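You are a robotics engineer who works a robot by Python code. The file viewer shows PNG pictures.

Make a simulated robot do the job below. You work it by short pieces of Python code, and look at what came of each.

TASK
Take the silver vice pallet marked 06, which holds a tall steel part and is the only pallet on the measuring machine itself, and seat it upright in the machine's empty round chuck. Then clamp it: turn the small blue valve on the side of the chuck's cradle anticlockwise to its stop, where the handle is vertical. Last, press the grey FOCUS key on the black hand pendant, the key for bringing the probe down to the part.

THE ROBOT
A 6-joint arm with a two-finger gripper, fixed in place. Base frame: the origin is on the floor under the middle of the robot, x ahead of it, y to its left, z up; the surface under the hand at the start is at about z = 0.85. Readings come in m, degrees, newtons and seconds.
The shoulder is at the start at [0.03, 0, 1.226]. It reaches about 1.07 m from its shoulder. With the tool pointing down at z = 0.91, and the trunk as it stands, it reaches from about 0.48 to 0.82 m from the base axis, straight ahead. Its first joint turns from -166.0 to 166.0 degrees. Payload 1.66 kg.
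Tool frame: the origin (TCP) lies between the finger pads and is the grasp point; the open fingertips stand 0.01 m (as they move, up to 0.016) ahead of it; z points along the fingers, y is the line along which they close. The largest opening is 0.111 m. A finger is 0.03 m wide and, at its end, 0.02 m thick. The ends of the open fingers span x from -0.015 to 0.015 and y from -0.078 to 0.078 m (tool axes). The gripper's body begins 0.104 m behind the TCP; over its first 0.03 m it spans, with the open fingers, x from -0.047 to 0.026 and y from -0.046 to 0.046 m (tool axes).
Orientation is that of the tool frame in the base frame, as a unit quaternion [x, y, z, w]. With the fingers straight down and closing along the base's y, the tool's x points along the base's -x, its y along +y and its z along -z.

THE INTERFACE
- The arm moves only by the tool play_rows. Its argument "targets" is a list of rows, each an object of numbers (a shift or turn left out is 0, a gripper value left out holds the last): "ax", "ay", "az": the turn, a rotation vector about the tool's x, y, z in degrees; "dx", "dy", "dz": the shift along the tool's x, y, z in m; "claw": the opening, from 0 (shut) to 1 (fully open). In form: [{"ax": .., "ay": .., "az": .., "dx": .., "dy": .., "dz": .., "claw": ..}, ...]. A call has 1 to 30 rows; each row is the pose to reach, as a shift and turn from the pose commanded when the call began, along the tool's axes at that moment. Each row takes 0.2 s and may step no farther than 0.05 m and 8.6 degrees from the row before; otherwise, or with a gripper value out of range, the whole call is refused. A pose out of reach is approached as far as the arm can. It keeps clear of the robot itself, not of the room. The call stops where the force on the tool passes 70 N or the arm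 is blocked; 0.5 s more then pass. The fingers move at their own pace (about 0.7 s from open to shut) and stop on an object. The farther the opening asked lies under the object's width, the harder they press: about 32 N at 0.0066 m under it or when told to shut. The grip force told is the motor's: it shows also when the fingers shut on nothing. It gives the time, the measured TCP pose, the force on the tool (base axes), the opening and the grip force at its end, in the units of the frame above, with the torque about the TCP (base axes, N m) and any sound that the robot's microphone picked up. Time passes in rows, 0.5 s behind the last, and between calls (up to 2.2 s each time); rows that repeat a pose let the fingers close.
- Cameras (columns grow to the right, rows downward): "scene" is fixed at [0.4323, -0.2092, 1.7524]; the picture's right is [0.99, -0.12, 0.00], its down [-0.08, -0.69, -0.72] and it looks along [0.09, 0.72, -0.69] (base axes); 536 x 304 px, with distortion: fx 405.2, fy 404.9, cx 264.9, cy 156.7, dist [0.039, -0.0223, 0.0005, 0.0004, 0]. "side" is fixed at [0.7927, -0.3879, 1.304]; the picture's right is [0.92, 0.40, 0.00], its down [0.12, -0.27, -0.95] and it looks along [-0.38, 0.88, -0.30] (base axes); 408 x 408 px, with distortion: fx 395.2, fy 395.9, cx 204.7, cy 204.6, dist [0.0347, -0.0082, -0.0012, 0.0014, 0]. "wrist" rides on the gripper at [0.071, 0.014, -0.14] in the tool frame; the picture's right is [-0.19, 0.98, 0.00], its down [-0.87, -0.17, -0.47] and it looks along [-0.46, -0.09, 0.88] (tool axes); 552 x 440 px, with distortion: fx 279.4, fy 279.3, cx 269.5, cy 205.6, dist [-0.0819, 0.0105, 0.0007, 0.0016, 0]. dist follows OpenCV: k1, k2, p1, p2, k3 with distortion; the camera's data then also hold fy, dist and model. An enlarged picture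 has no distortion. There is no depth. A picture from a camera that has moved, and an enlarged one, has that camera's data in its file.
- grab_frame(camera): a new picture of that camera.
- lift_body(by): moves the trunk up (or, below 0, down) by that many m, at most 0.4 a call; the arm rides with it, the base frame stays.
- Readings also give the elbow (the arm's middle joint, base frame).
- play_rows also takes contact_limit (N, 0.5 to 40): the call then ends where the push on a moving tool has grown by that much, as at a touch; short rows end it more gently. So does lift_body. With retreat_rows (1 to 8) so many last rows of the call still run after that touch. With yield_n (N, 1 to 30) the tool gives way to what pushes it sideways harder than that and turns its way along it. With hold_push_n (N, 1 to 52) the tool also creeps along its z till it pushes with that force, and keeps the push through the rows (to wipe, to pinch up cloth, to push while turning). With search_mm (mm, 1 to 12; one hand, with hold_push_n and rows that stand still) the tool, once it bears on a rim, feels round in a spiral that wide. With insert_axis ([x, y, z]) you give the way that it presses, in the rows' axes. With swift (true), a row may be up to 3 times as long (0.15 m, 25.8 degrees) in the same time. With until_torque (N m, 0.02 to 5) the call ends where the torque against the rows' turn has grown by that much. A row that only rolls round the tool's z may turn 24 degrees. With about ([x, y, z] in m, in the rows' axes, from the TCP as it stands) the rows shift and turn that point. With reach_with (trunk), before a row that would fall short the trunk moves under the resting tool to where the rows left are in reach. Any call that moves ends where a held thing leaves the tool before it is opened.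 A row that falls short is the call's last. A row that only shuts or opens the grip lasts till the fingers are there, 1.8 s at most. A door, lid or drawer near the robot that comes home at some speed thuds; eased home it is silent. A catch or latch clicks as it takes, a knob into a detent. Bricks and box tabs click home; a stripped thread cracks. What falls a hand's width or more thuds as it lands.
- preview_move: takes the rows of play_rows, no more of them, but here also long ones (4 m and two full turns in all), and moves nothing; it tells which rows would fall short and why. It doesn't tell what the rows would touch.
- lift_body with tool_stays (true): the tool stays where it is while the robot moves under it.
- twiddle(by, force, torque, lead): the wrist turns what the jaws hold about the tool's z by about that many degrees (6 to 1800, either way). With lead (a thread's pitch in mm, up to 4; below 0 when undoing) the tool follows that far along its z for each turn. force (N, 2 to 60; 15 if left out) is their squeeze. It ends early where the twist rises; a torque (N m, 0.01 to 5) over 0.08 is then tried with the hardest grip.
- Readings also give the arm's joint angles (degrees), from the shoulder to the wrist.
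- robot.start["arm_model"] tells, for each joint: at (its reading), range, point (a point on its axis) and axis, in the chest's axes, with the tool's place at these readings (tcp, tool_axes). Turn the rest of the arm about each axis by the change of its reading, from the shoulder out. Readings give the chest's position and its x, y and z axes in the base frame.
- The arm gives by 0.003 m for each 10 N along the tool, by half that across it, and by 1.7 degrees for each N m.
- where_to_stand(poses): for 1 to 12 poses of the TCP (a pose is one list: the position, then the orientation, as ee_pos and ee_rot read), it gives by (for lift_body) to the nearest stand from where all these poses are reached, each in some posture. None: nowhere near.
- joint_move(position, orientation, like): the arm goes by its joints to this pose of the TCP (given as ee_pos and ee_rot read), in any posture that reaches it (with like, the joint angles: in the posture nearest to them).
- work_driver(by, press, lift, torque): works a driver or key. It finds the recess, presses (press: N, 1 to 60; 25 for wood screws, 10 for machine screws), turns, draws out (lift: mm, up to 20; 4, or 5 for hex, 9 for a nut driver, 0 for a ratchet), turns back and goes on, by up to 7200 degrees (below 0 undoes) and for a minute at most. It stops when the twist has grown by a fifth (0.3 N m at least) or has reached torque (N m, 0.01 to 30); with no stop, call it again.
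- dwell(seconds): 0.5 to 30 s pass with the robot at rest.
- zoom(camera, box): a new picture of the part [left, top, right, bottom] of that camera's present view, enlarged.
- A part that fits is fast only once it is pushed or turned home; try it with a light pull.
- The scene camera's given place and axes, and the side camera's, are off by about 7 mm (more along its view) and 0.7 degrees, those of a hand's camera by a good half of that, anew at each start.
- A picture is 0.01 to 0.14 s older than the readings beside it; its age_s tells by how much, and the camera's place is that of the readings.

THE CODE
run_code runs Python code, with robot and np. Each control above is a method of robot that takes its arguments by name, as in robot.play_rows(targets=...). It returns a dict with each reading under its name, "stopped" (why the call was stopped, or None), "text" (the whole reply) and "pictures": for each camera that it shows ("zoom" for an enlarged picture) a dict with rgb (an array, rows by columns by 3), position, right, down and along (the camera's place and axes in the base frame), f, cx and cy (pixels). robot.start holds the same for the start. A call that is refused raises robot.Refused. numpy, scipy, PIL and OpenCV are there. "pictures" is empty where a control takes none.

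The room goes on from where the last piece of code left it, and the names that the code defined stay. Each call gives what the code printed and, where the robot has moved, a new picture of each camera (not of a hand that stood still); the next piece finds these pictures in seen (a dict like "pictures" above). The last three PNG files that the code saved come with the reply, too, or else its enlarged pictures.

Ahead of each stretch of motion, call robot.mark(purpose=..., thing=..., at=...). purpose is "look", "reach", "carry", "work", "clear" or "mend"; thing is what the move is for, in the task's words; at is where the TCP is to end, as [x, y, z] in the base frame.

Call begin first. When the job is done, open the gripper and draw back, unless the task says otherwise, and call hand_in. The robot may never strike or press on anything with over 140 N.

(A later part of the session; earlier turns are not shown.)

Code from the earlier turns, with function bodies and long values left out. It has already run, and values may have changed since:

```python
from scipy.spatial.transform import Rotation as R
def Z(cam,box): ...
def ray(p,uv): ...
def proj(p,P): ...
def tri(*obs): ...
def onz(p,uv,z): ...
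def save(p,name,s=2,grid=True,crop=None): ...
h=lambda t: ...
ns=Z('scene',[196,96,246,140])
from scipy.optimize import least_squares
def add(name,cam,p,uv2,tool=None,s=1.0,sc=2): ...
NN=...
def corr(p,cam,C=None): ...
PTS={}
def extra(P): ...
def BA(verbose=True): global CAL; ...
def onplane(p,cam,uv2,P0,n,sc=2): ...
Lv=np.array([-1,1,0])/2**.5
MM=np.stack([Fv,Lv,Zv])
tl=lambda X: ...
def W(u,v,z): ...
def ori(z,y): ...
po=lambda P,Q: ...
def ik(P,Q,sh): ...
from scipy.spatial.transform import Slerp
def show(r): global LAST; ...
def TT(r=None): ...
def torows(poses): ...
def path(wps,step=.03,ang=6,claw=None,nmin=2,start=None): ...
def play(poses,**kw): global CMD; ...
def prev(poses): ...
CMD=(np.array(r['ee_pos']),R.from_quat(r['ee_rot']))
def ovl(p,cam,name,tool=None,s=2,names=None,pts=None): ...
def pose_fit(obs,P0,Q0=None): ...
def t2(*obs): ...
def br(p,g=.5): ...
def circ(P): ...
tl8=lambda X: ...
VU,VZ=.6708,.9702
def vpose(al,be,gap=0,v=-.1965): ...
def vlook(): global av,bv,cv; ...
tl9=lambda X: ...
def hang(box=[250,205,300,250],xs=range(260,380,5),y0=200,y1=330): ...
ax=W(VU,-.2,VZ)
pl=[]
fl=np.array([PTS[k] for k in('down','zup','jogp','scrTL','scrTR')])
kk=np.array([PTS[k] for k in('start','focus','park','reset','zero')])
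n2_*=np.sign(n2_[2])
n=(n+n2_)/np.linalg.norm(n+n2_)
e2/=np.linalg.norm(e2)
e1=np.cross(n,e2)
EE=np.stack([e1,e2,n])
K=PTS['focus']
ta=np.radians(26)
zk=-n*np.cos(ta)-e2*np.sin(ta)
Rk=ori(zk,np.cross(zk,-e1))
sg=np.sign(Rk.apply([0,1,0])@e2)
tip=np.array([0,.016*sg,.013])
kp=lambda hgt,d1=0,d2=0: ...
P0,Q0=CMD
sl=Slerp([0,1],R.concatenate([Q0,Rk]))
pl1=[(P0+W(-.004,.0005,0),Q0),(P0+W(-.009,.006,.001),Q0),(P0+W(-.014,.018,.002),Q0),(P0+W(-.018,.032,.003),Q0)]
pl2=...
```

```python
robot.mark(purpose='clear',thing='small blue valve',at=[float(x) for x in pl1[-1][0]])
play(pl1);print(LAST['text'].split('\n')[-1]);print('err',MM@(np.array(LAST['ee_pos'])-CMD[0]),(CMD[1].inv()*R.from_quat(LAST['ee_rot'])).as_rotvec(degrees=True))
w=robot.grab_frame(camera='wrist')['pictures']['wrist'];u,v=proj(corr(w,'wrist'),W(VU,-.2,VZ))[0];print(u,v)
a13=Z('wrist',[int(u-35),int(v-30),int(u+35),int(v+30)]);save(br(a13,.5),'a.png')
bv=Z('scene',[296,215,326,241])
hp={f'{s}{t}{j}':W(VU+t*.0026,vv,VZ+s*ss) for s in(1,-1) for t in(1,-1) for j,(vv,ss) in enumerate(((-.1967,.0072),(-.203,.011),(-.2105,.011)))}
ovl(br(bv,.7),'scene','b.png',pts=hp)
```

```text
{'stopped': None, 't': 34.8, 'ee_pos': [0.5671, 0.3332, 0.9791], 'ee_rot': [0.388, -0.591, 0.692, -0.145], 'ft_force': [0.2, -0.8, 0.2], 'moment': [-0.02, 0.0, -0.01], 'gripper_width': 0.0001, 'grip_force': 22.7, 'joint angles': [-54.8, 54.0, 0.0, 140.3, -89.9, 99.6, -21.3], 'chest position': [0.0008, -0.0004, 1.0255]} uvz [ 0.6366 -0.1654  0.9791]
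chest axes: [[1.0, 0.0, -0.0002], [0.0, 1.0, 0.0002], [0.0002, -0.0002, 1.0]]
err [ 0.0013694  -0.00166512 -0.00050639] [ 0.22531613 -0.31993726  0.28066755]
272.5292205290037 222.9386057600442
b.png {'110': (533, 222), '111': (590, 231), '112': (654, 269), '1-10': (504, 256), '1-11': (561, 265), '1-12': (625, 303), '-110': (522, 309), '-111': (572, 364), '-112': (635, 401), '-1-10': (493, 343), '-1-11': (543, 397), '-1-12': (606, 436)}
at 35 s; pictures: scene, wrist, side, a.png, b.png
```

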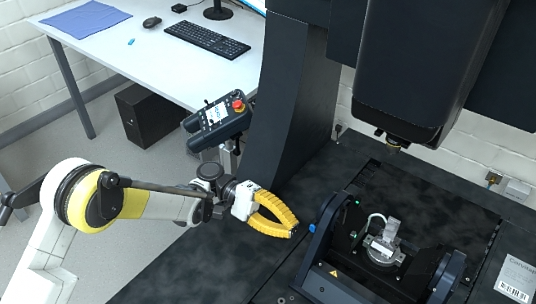

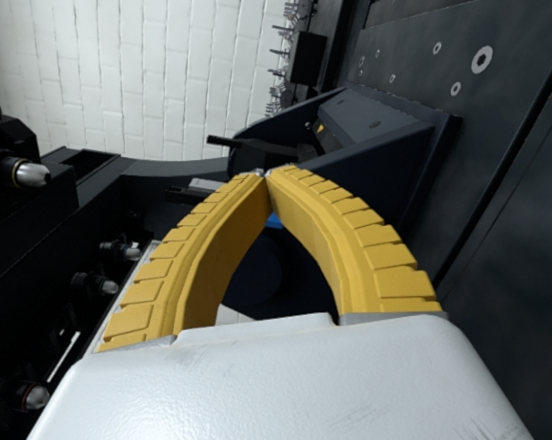

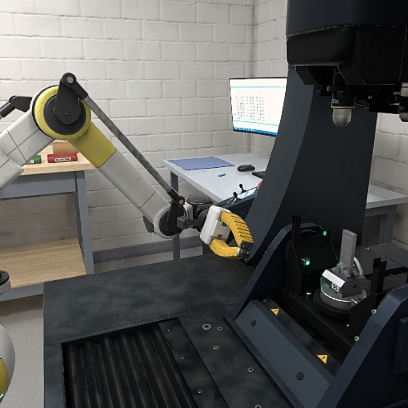

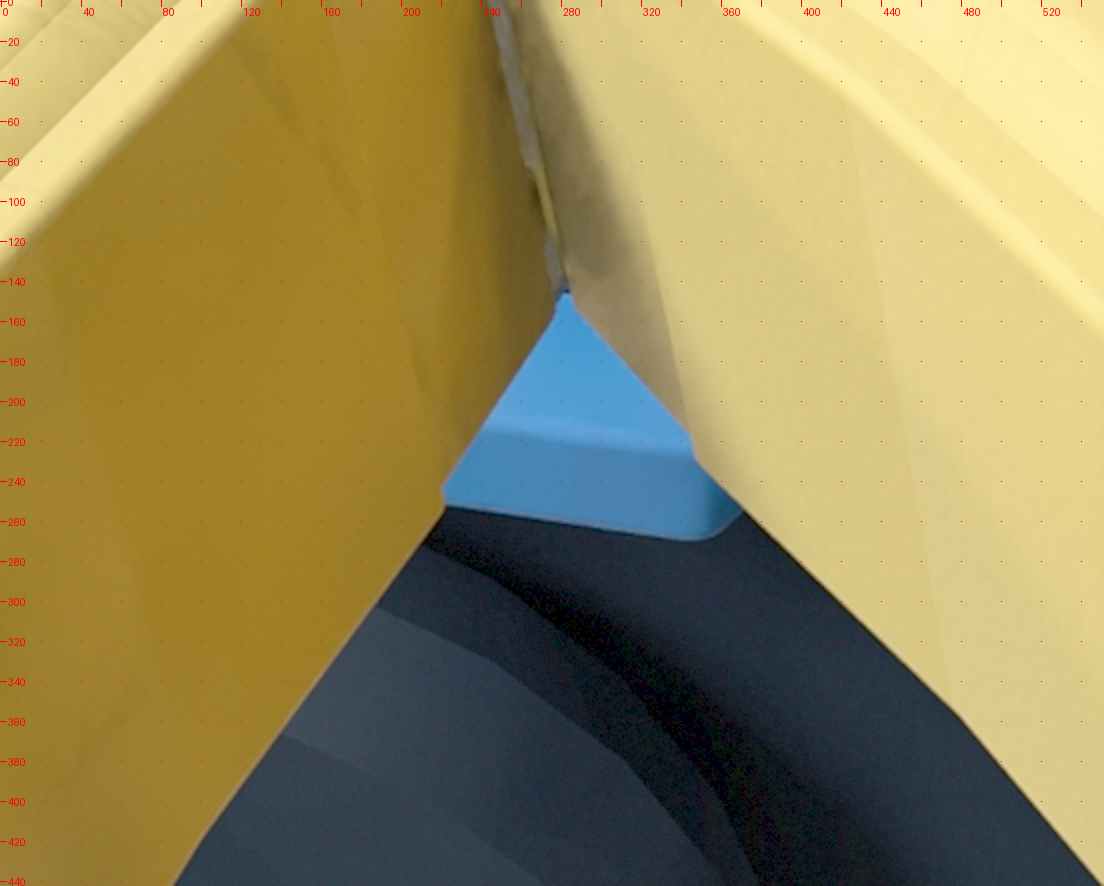

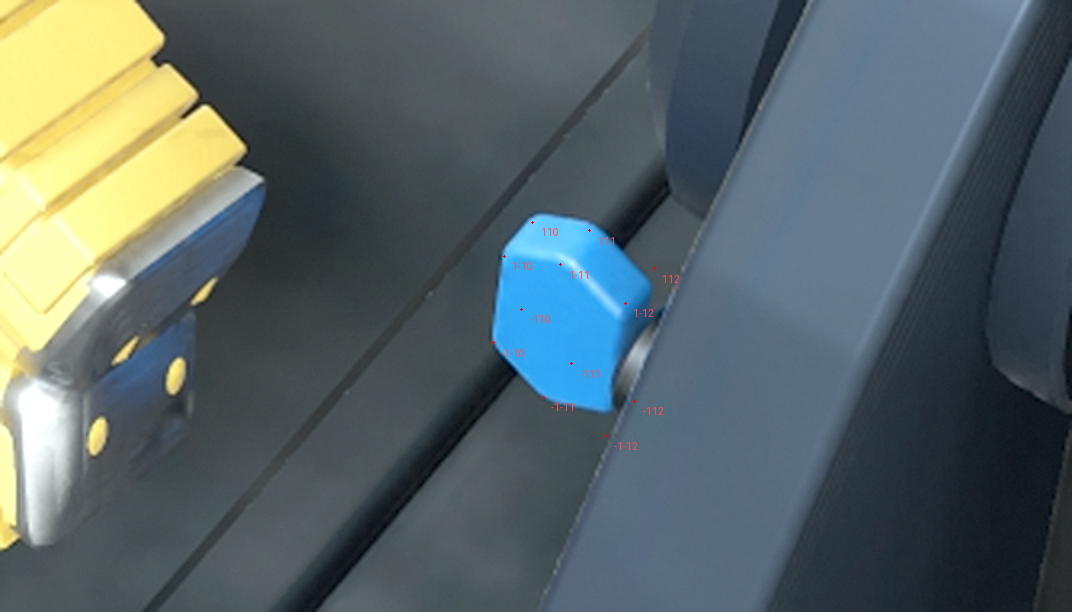

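```python
q=np.array([MM@onplane(a13,'wrist',uv,W(0,-.197,0),Lv) for uv in[(450,506),(670,539)]]);print('angle',90+np.degrees(np.arctan((q[0,0]-q[1,0])/(q[0,2]-q[1,2]))))
CMD=(CMD[0]+W(.001,-.001,0),CMD[1]*R.from_rotvec([.1,-.15,.15],degrees=True))
robot.mark(purpose='reach',thing='grey FOCUS key',at=[float(x) for x in kp(0)[0]])
pl2=path([(W(.63,0,1.0),sl(.35)),(W(.69,.2,1.02),sl(.76)),(W(.78,.33,1.012),sl(.97)),kp(.06),kp(.03)],step=.038,ang=6.8)
play(pl2);print('err',EE@(np.array(LAST['ee_pos'])-CMD[0]),(CMD[1].inv()*R.from_quat(LAST['ee_rot'])).as_rotvec(degrees=True))
T10=TT()
def klook():
    global ak,bk,ck
    ak=Z('wrist',[170,90,360,260]);bk=Z('scene',[175,88,250,142]);ck=Z('side',[200,165,266,231])
    for p,c,f in((ak,'wrist','a.png'),(bk,'scene','b.png'),(ck,'side','c.png')): ovl(p,c,f,names=list(NN))
klook()
```

```text
angle 90.09110430902933
{'stopped': None, 't': 40.2, 'ee_pos': [0.3445, 0.845, 0.9699], 'ee_rot': [-0.118, 0.943, 0.232, 0.206], 'ft_force': [0.4, -0.4, 0.6], 'moment': [0.02, 0.0, -0.03], 'gripper_width': 0.0001, 'grip_force': 22.8, 'joint angles': [-72.2, 58.2, 0.0, 98.7, -11.9, 55.6, 61.7], 'chest position': [0.0006, -0.0002, 1.0255]} uvz [0.8411 0.3539 0.9699]
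err [ 0.00076282 -0.00107533  0.00099837] [-0.09336738 -0.0831221  -0.00908893]
a.png {'focus': (374, 461), 'j1': (721, 646), 'jogp': (665, 653), 'park': (199, 522), 'scrTL': (618, 835), 'start': (535, 371)}
b.png {'down': (508, 464), 'focus': (425, 335), 'j1': (455, 140), 'j2': (516, 363), 'jogp': (558, 172), 'park': (438, 391), 'reset': (439, 459), 'scrTL': (657, 149), 'scrTR': (714, 309), 'start': (395, 288), 'zero': (714, 189), 'zup': (626, 396)}
c.png {'down': (405, 467), 'focus': (407, 406), 'j1': (500, 237), 'j2': (424, 338), 'jogp': (603, 310), 'park': (386, 432), 'reset': (349, 466), 'scrTL': (695, 281), 'scrTR': (655, 355), 'start': (409, 386), 'zero': (716, 286), 'zup': (536, 415)}
at 40 s; pictures: scene, wrist, side, a.png, b.png, c.png
```

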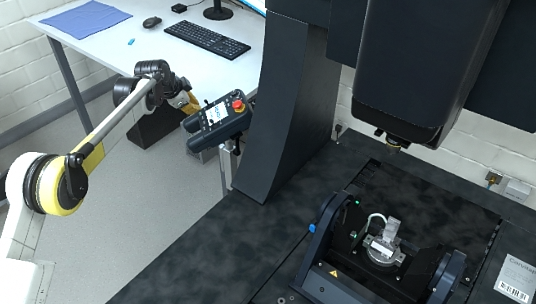

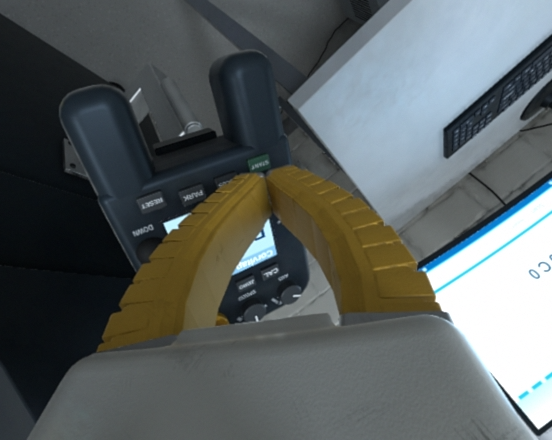

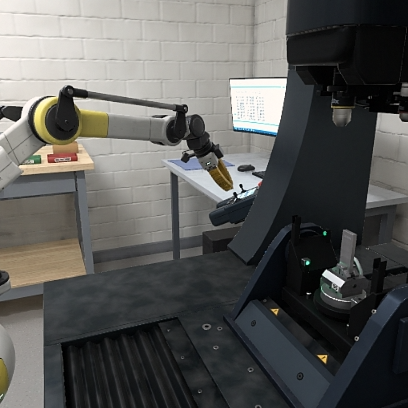

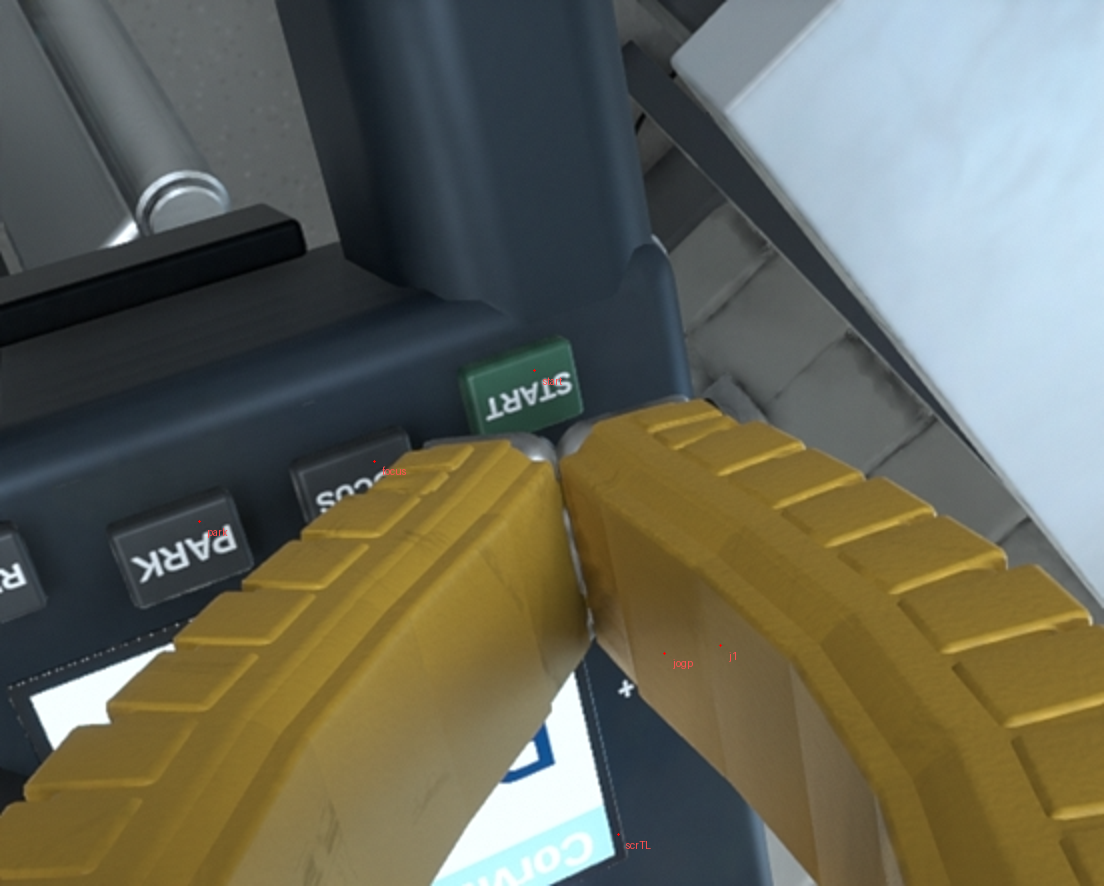

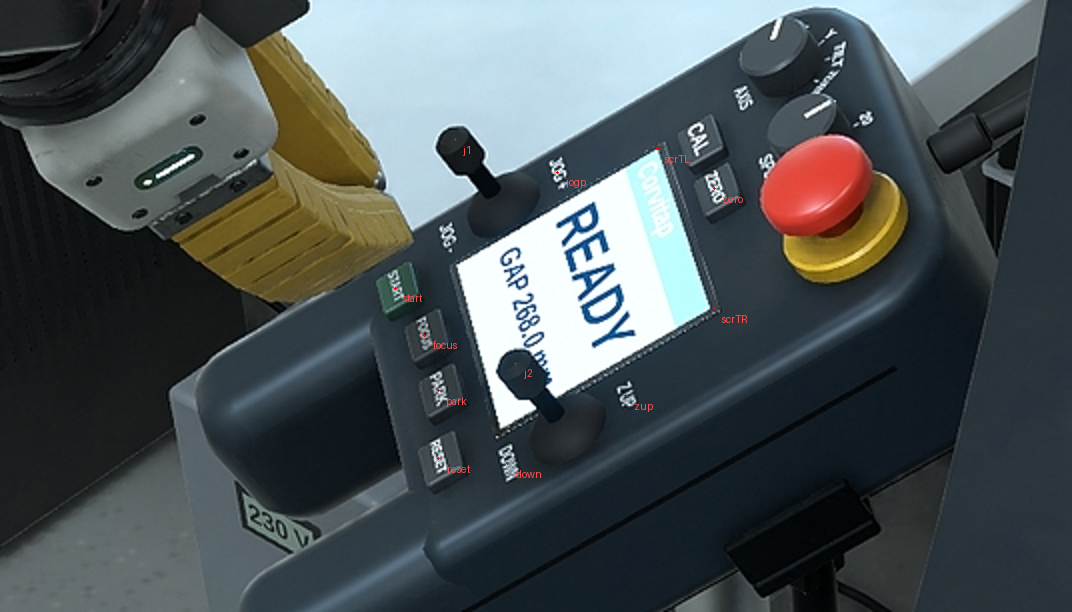

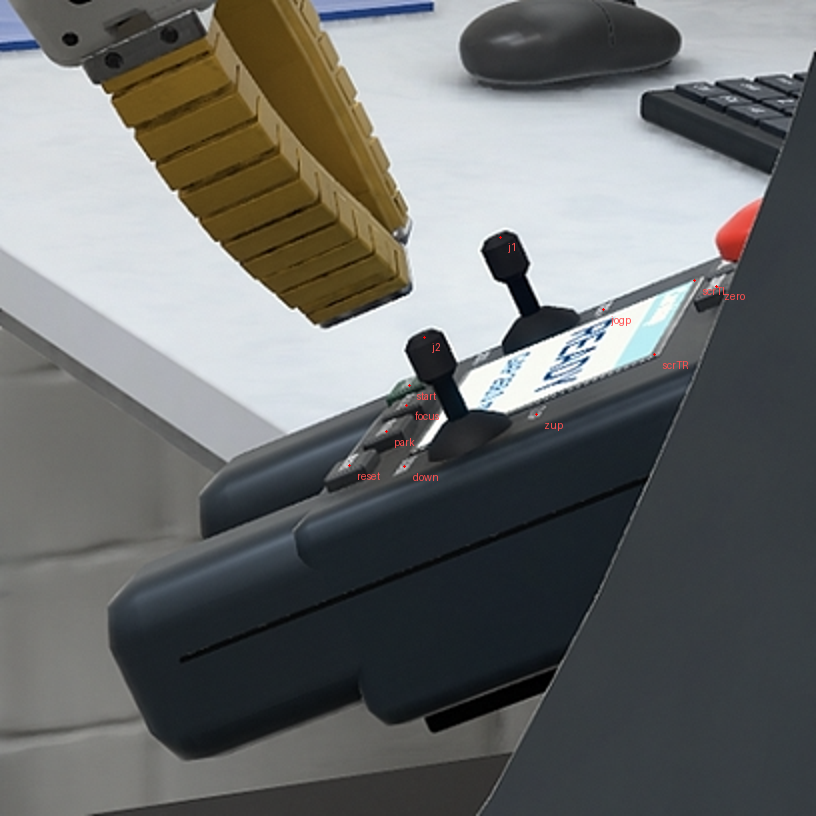

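```python
ak2=Z('wrist',[120,140,300,305]);ovl(ak2,'wrist','a.png',names=list(NN))
ck2=Z('side',[190,135,256,201]);ovl(ck2,'side','c.png',T10,names=['g1','g2','g3','g4'])
ovl(bk,'scene','b.png',T10,names=['g1','g2','g3','g4'])
```

```text
a.png {'down': (221, 452), 'focus': (668, 205), 'j1': (1021, 393), 'j2': (280, 703), 'jogp': (964, 401), 'park': (490, 267), 'reset': (270, 308), 'scrTL': (916, 586), 'scrTR': (484, 791), 'start': (831, 113), 'zero': (761, 733), 'zup': (328, 669)}
c.png {'g1': (185, 399), 'g2': (289, 352), 'g3': (137, 331), 'g4': (242, 283)}
b.png {'g1': (130, 209), 'g2': (231, 149), 'g3': (84, 176), 'g4': (188, 114)}
at 40 s; pictures: a.png, c.png, b.png
```

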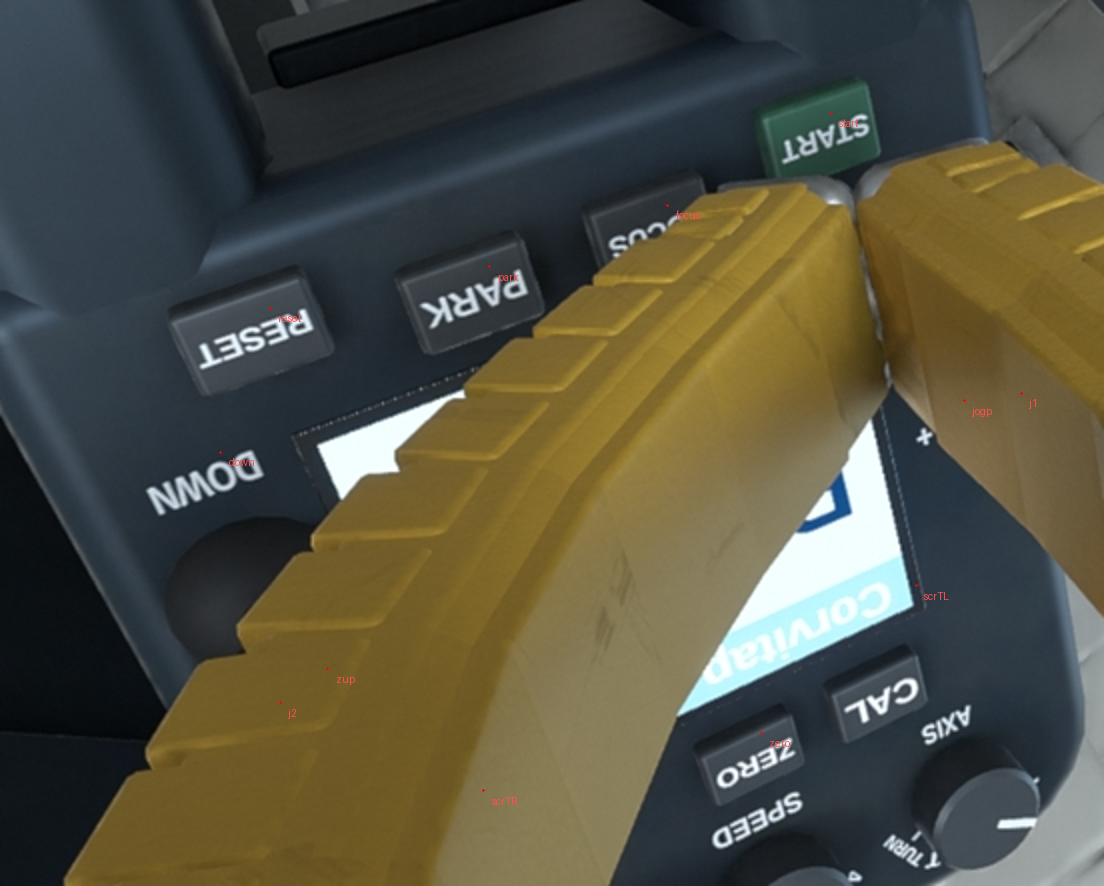

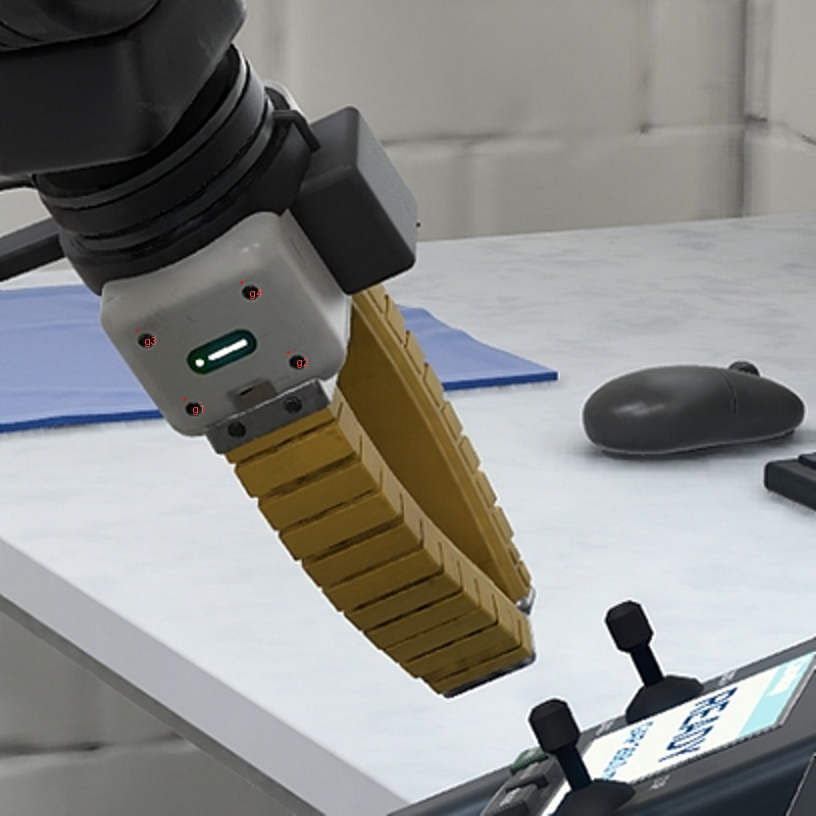

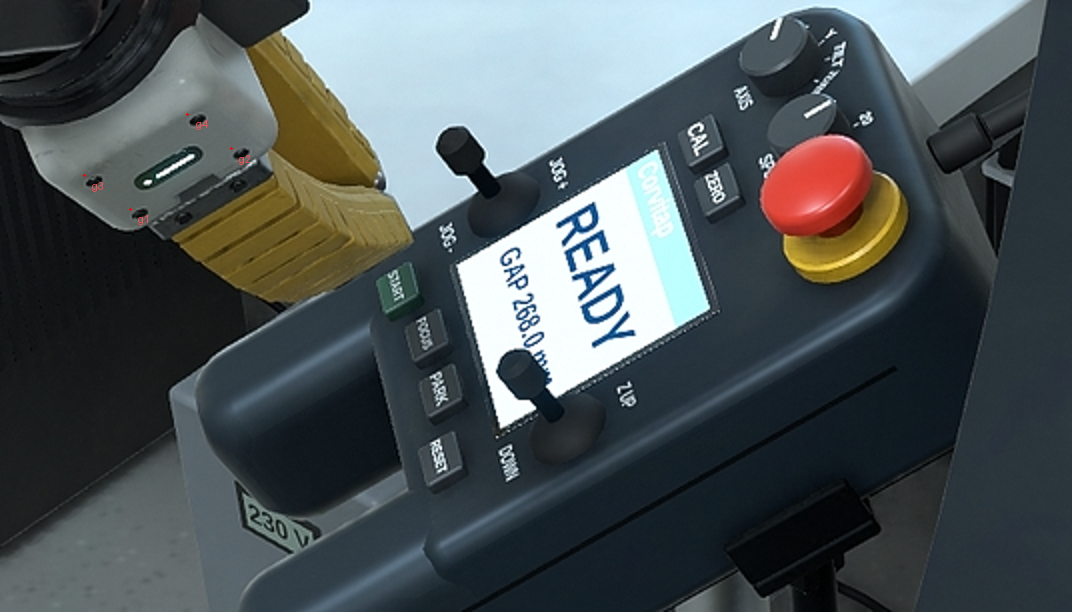

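```python
wo={'start':(825,140),'park':(475,299),'reset':(256,340),'down':(205,484),'scrTL':(913,606),'zero':(755,763)}
so={'g1':(193,409),'g2':(297,362),'g3':(146,341),'g4':(250,293)};co={'g1':(139,215),'g2':(241,154),'g3':(94,182),'g4':(198,120)}
def f(x,pw_=1):
    Rr=R.from_rotvec(x[3:]).as_matrix();tf=lambda X:T10[0]+x[:3]+Rr@(X-T10[0]);inv=lambda X:T10[0]+Rr.T@(X-T10[0]-x[:3])
    r=[(proj(corr(ak2,'wrist'),inv(PTS[k]))[0]-h(u))/2 for k,u in wo.items()]
    r+=[proj(corr(ck2,'side'),tf(T10[0]+T10[1]@PTS[k]))[0]-h(u) for k,u in so.items()]
    r+=[proj(corr(bk,'scene'),tf(T10[0]+T10[1]@PTS[k]))[0]-h(u) for k,u in co.items()]
    return np.concatenate(r+[x[3:]/np.radians(.4)])
s=least_squares(f,np.zeros(6),x_scale=.001);print((EE@s.x[:3]).round(4),np.degrees(s.x[3:]).round(2),s.fun.round(1))
Rr=R.from_rotvec(s.x[3:]).as_matrix()
tipw=T10[0]+s.x[:3]+Rr@T10[1]@tip;print('tip rel key',(EE@(tipw-K)).round(4))
for xx in(-.013,.013): print((proj(corr(ck,'side'),tipw+Rr@T10[1]@[xx,0,0])+.5)*2,(proj(corr(bk,'scene'),tipw+Rr@T10[1]@[xx,0,0])+.5)*2)
```

```text
[-0.0013 -0.0024 -0.0027] [0.28 0.82 0.37] [-0.4 -1.   0.7 -1.4 -0.3 -0.8 -0.  -0.2 -0.2  1.7  0.2  0.2 -0.2  0.3
 -0.   1.1  0.1  0.1  0.8  0.8 -0.7 -0.7 -0.8  0.1 -0.5 -0.6 -0.4  0.2
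  0.7  2.1  0.9]
tip rel key [-0.0008 -0.0037  0.0282]
[[405.67288889 294.63494644]] [[406.16284216 242.87223875]]
[[321.58428083 328.75530478]] [[328.27066062 288.09641762]]
at 40 s; pictures: none, as the robot has not moved
```

```python
d1,d2=.0005,.0032
robot.mark(purpose='work',thing='grey FOCUS key',at=[float(x) for x in kp(-.001,d1,d2)[0]])
pl=[kp(.025,d1/2,d2/2)]+[kp(x,d1,d2) for x in(.02,.015,.01,.0065,.004,.0025,.0012,0,-.0012,-.0024,-.0036,-.005)]+[kp(x,d1,d2) for x in(.002,.014,.03)]
r=robot.play_rows(targets=torows(pl),contact_limit=8,retreat_rows=3);show(r);print(r['text'])
CMD=(np.array(r['ee_pos']),R.from_quat(r['ee_rot']))
bk=Z('scene',[175,88,250,142]);save(bk,'b.png',grid=False)
mk=Z('side',[222,70,292,140]);save(mk,'c.png',grid=False)
```

```text
{'stopped': None, 't': 44.3, 'ee_pos': [0.3468, 0.8397, 0.9651], 'ee_rot': [-0.118, 0.944, 0.231, 0.206], 'ft_force': [0.5, -0.8, -0.4], 'moment': [0.02, -0.03, 0.0], 'gripper_width': 0.0001, 'grip_force': 22.6, 'joint angles': [-72.0, 57.5, 0.0, 99.9, -11.7, 55.7, 61.4], 'chest position': [0.0006, -0.0003, 1.0255]} uvz [0.839  0.3485 0.9651]
t: 44.3
ee_pos: [0.3468, 0.8397, 0.9651]
ee_rot: [-0.118, 0.944, 0.231, 0.206]
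ft_force: [0.5, -0.8, -0.4]
moment: [0.02, -0.03, 0.0]
gripper_width: 0.0001
grip_force: 22.6
joint angles: [-72.0, 57.5, 0.0, 99.9, -11.7, 55.7, 61.4]
elbow: [0.1294, 0.2991, 1.2253]
joints allow a turn about the tool's z of: [110.0, -230.0]
a touch in row 14; it went on from row 15
trunk travel left (down, up): [-0.023, 0.567]
chest position: [0.0006, -0.0003, 1.0255]
chest axes: [[1.0, 0.0, 0.0], [0.0, 1.0, 0.0001], [0.0, -0.0001, 1.0]]
heard: click
at 46 s; pictures: scene, wrist, side, b.png, c.png
```

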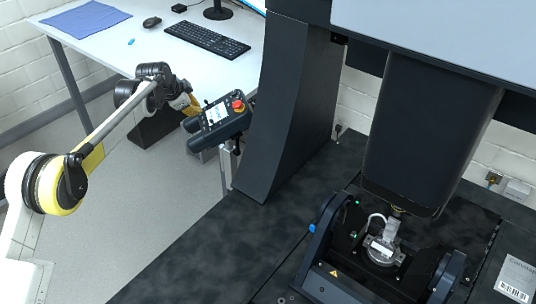

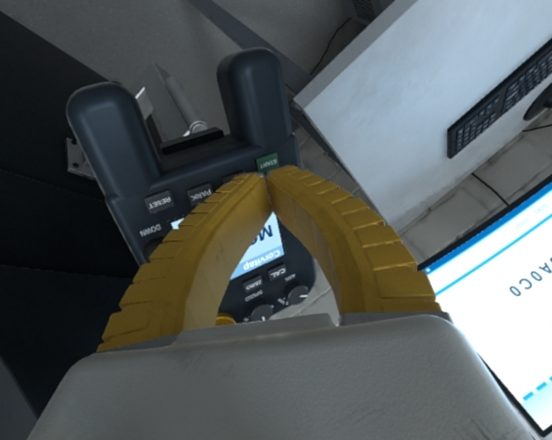

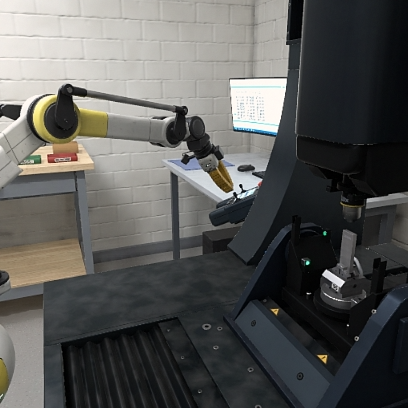

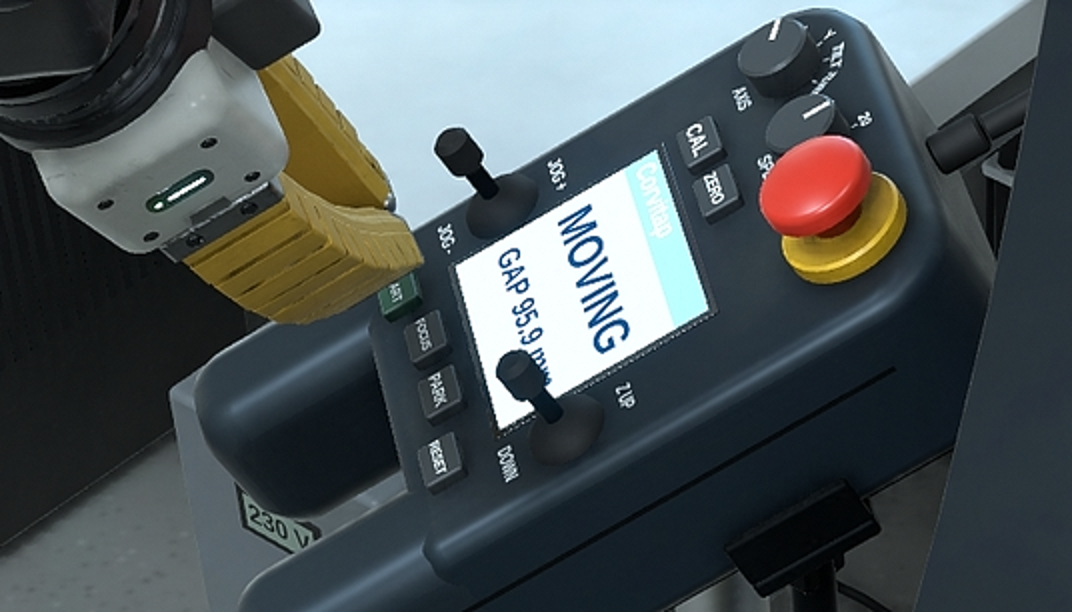

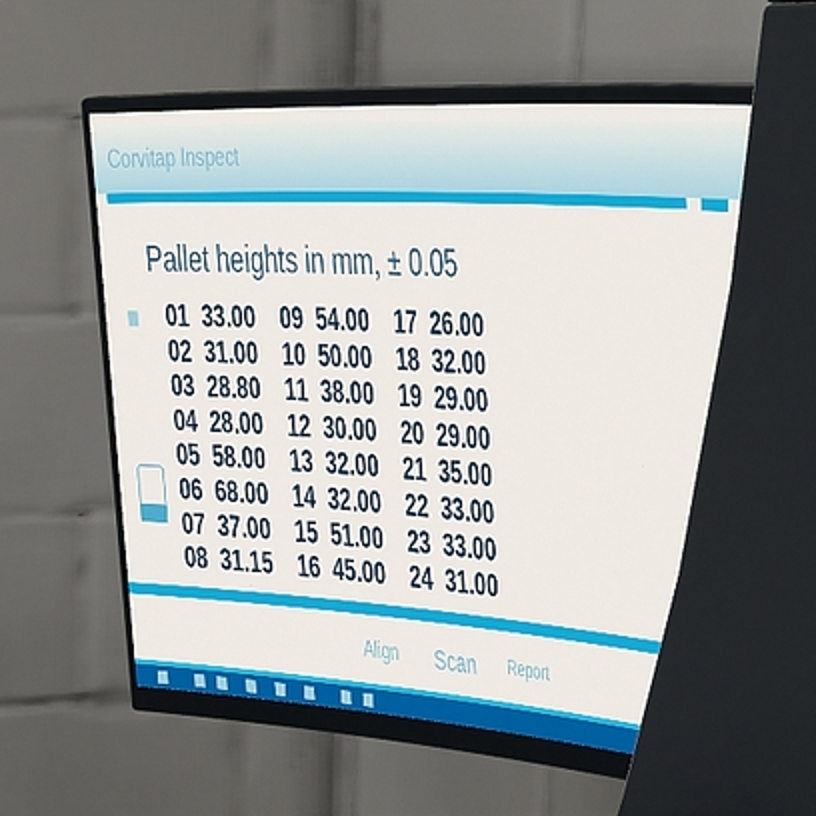

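```python
P0,Q0=CMD;Pe=P0-.12*zk
robot.mark(purpose='clear',thing='black hand pendant',at=[float(x) for x in Pe])
pl=path([(Pe,Q0)],step=.02)
pl=[(p,q,float(np.clip((np.linalg.norm(p-P0)-.03)/.07,0,1))) for p,q,_ in pl]
play(pl);print(LAST['text'].split('\n')[-1])
bk=Z('scene',[185,85,260,142]);save(bk,'a.png',grid=False)
ck=Z('side',[280,190,400,320]);save(ck,'b.png',grid=False)
bv=Z('scene',[295,190,425,275]);save(bv,'c.png',grid=False)
```

```text
{'stopped': None, 't': 48.4, 'ee_pos': [0.3064, 0.7817, 1.0607], 'ee_rot': [-0.118, 0.943, 0.233, 0.206], 'ft_force': [0.4, -0.4, 0.6], 'moment': [0.01, -0.04, 0.01], 'gripper_width': 0.1107, 'grip_force': 0.1, 'joint angles': [-73.7, 41.0, 0.0, 97.5, -12.9, 55.8, 63.4], 'chest position': [0.0005, -0.0002, 1.0255]} uvz [0.7694 0.3361 1.0607]
chest axes: [[1.0, 0.0, 0.0001], [0.0, 1.0, 0.0], [-0.0001, 0.0, 1.0]]
at 48 s; pictures: scene, wrist, side, a.png, b.png, c.png
```

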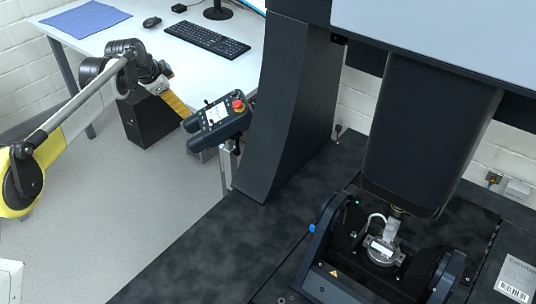

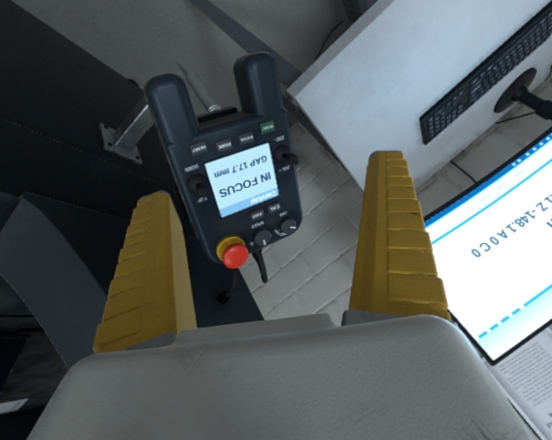

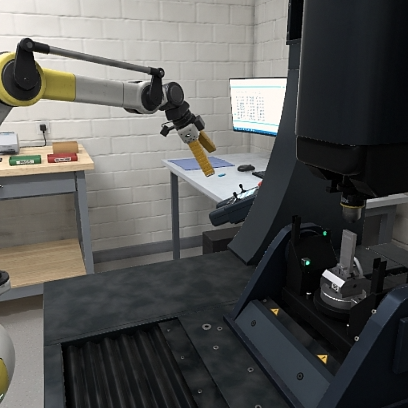

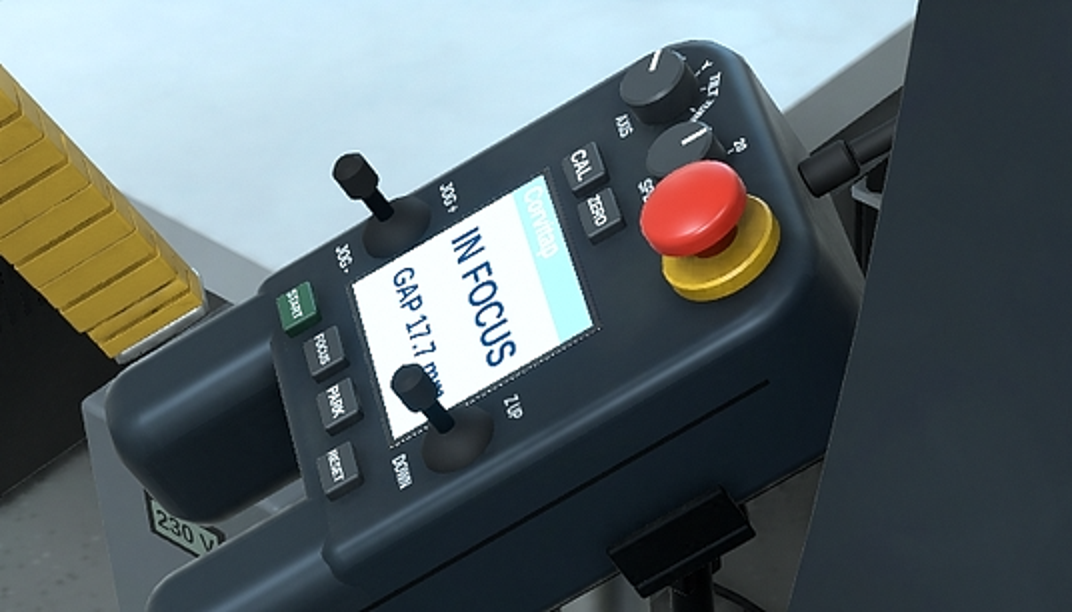

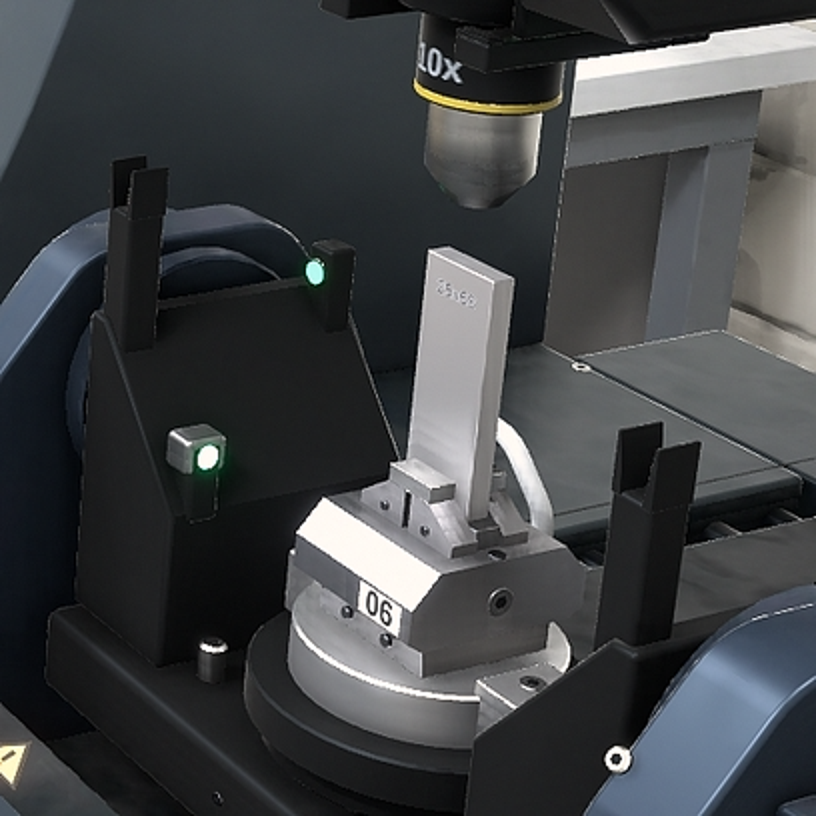

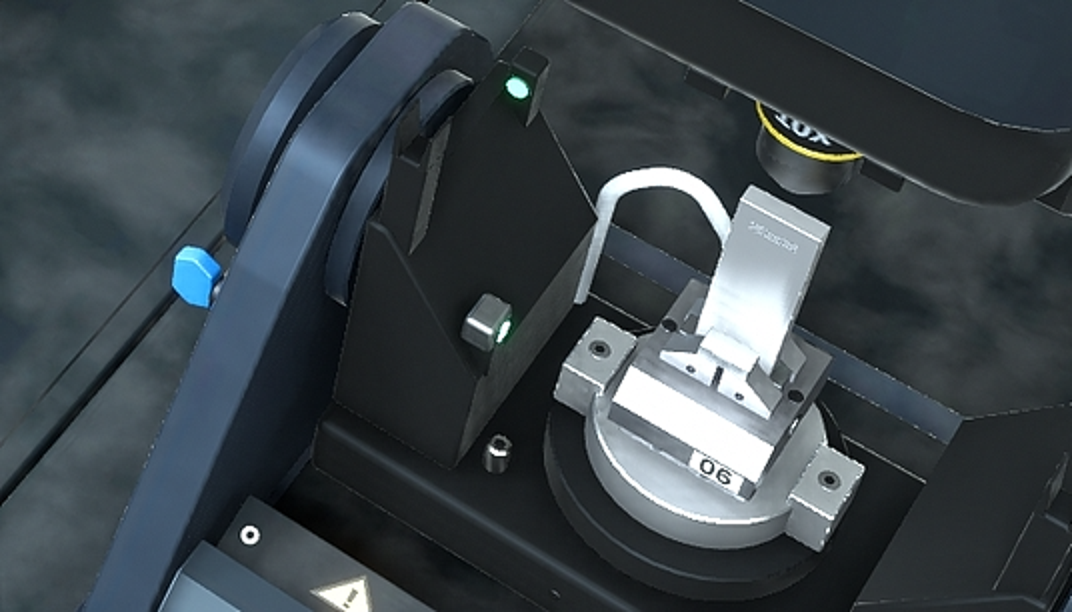

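Request:
hand_in()

```text
Handed in.
```

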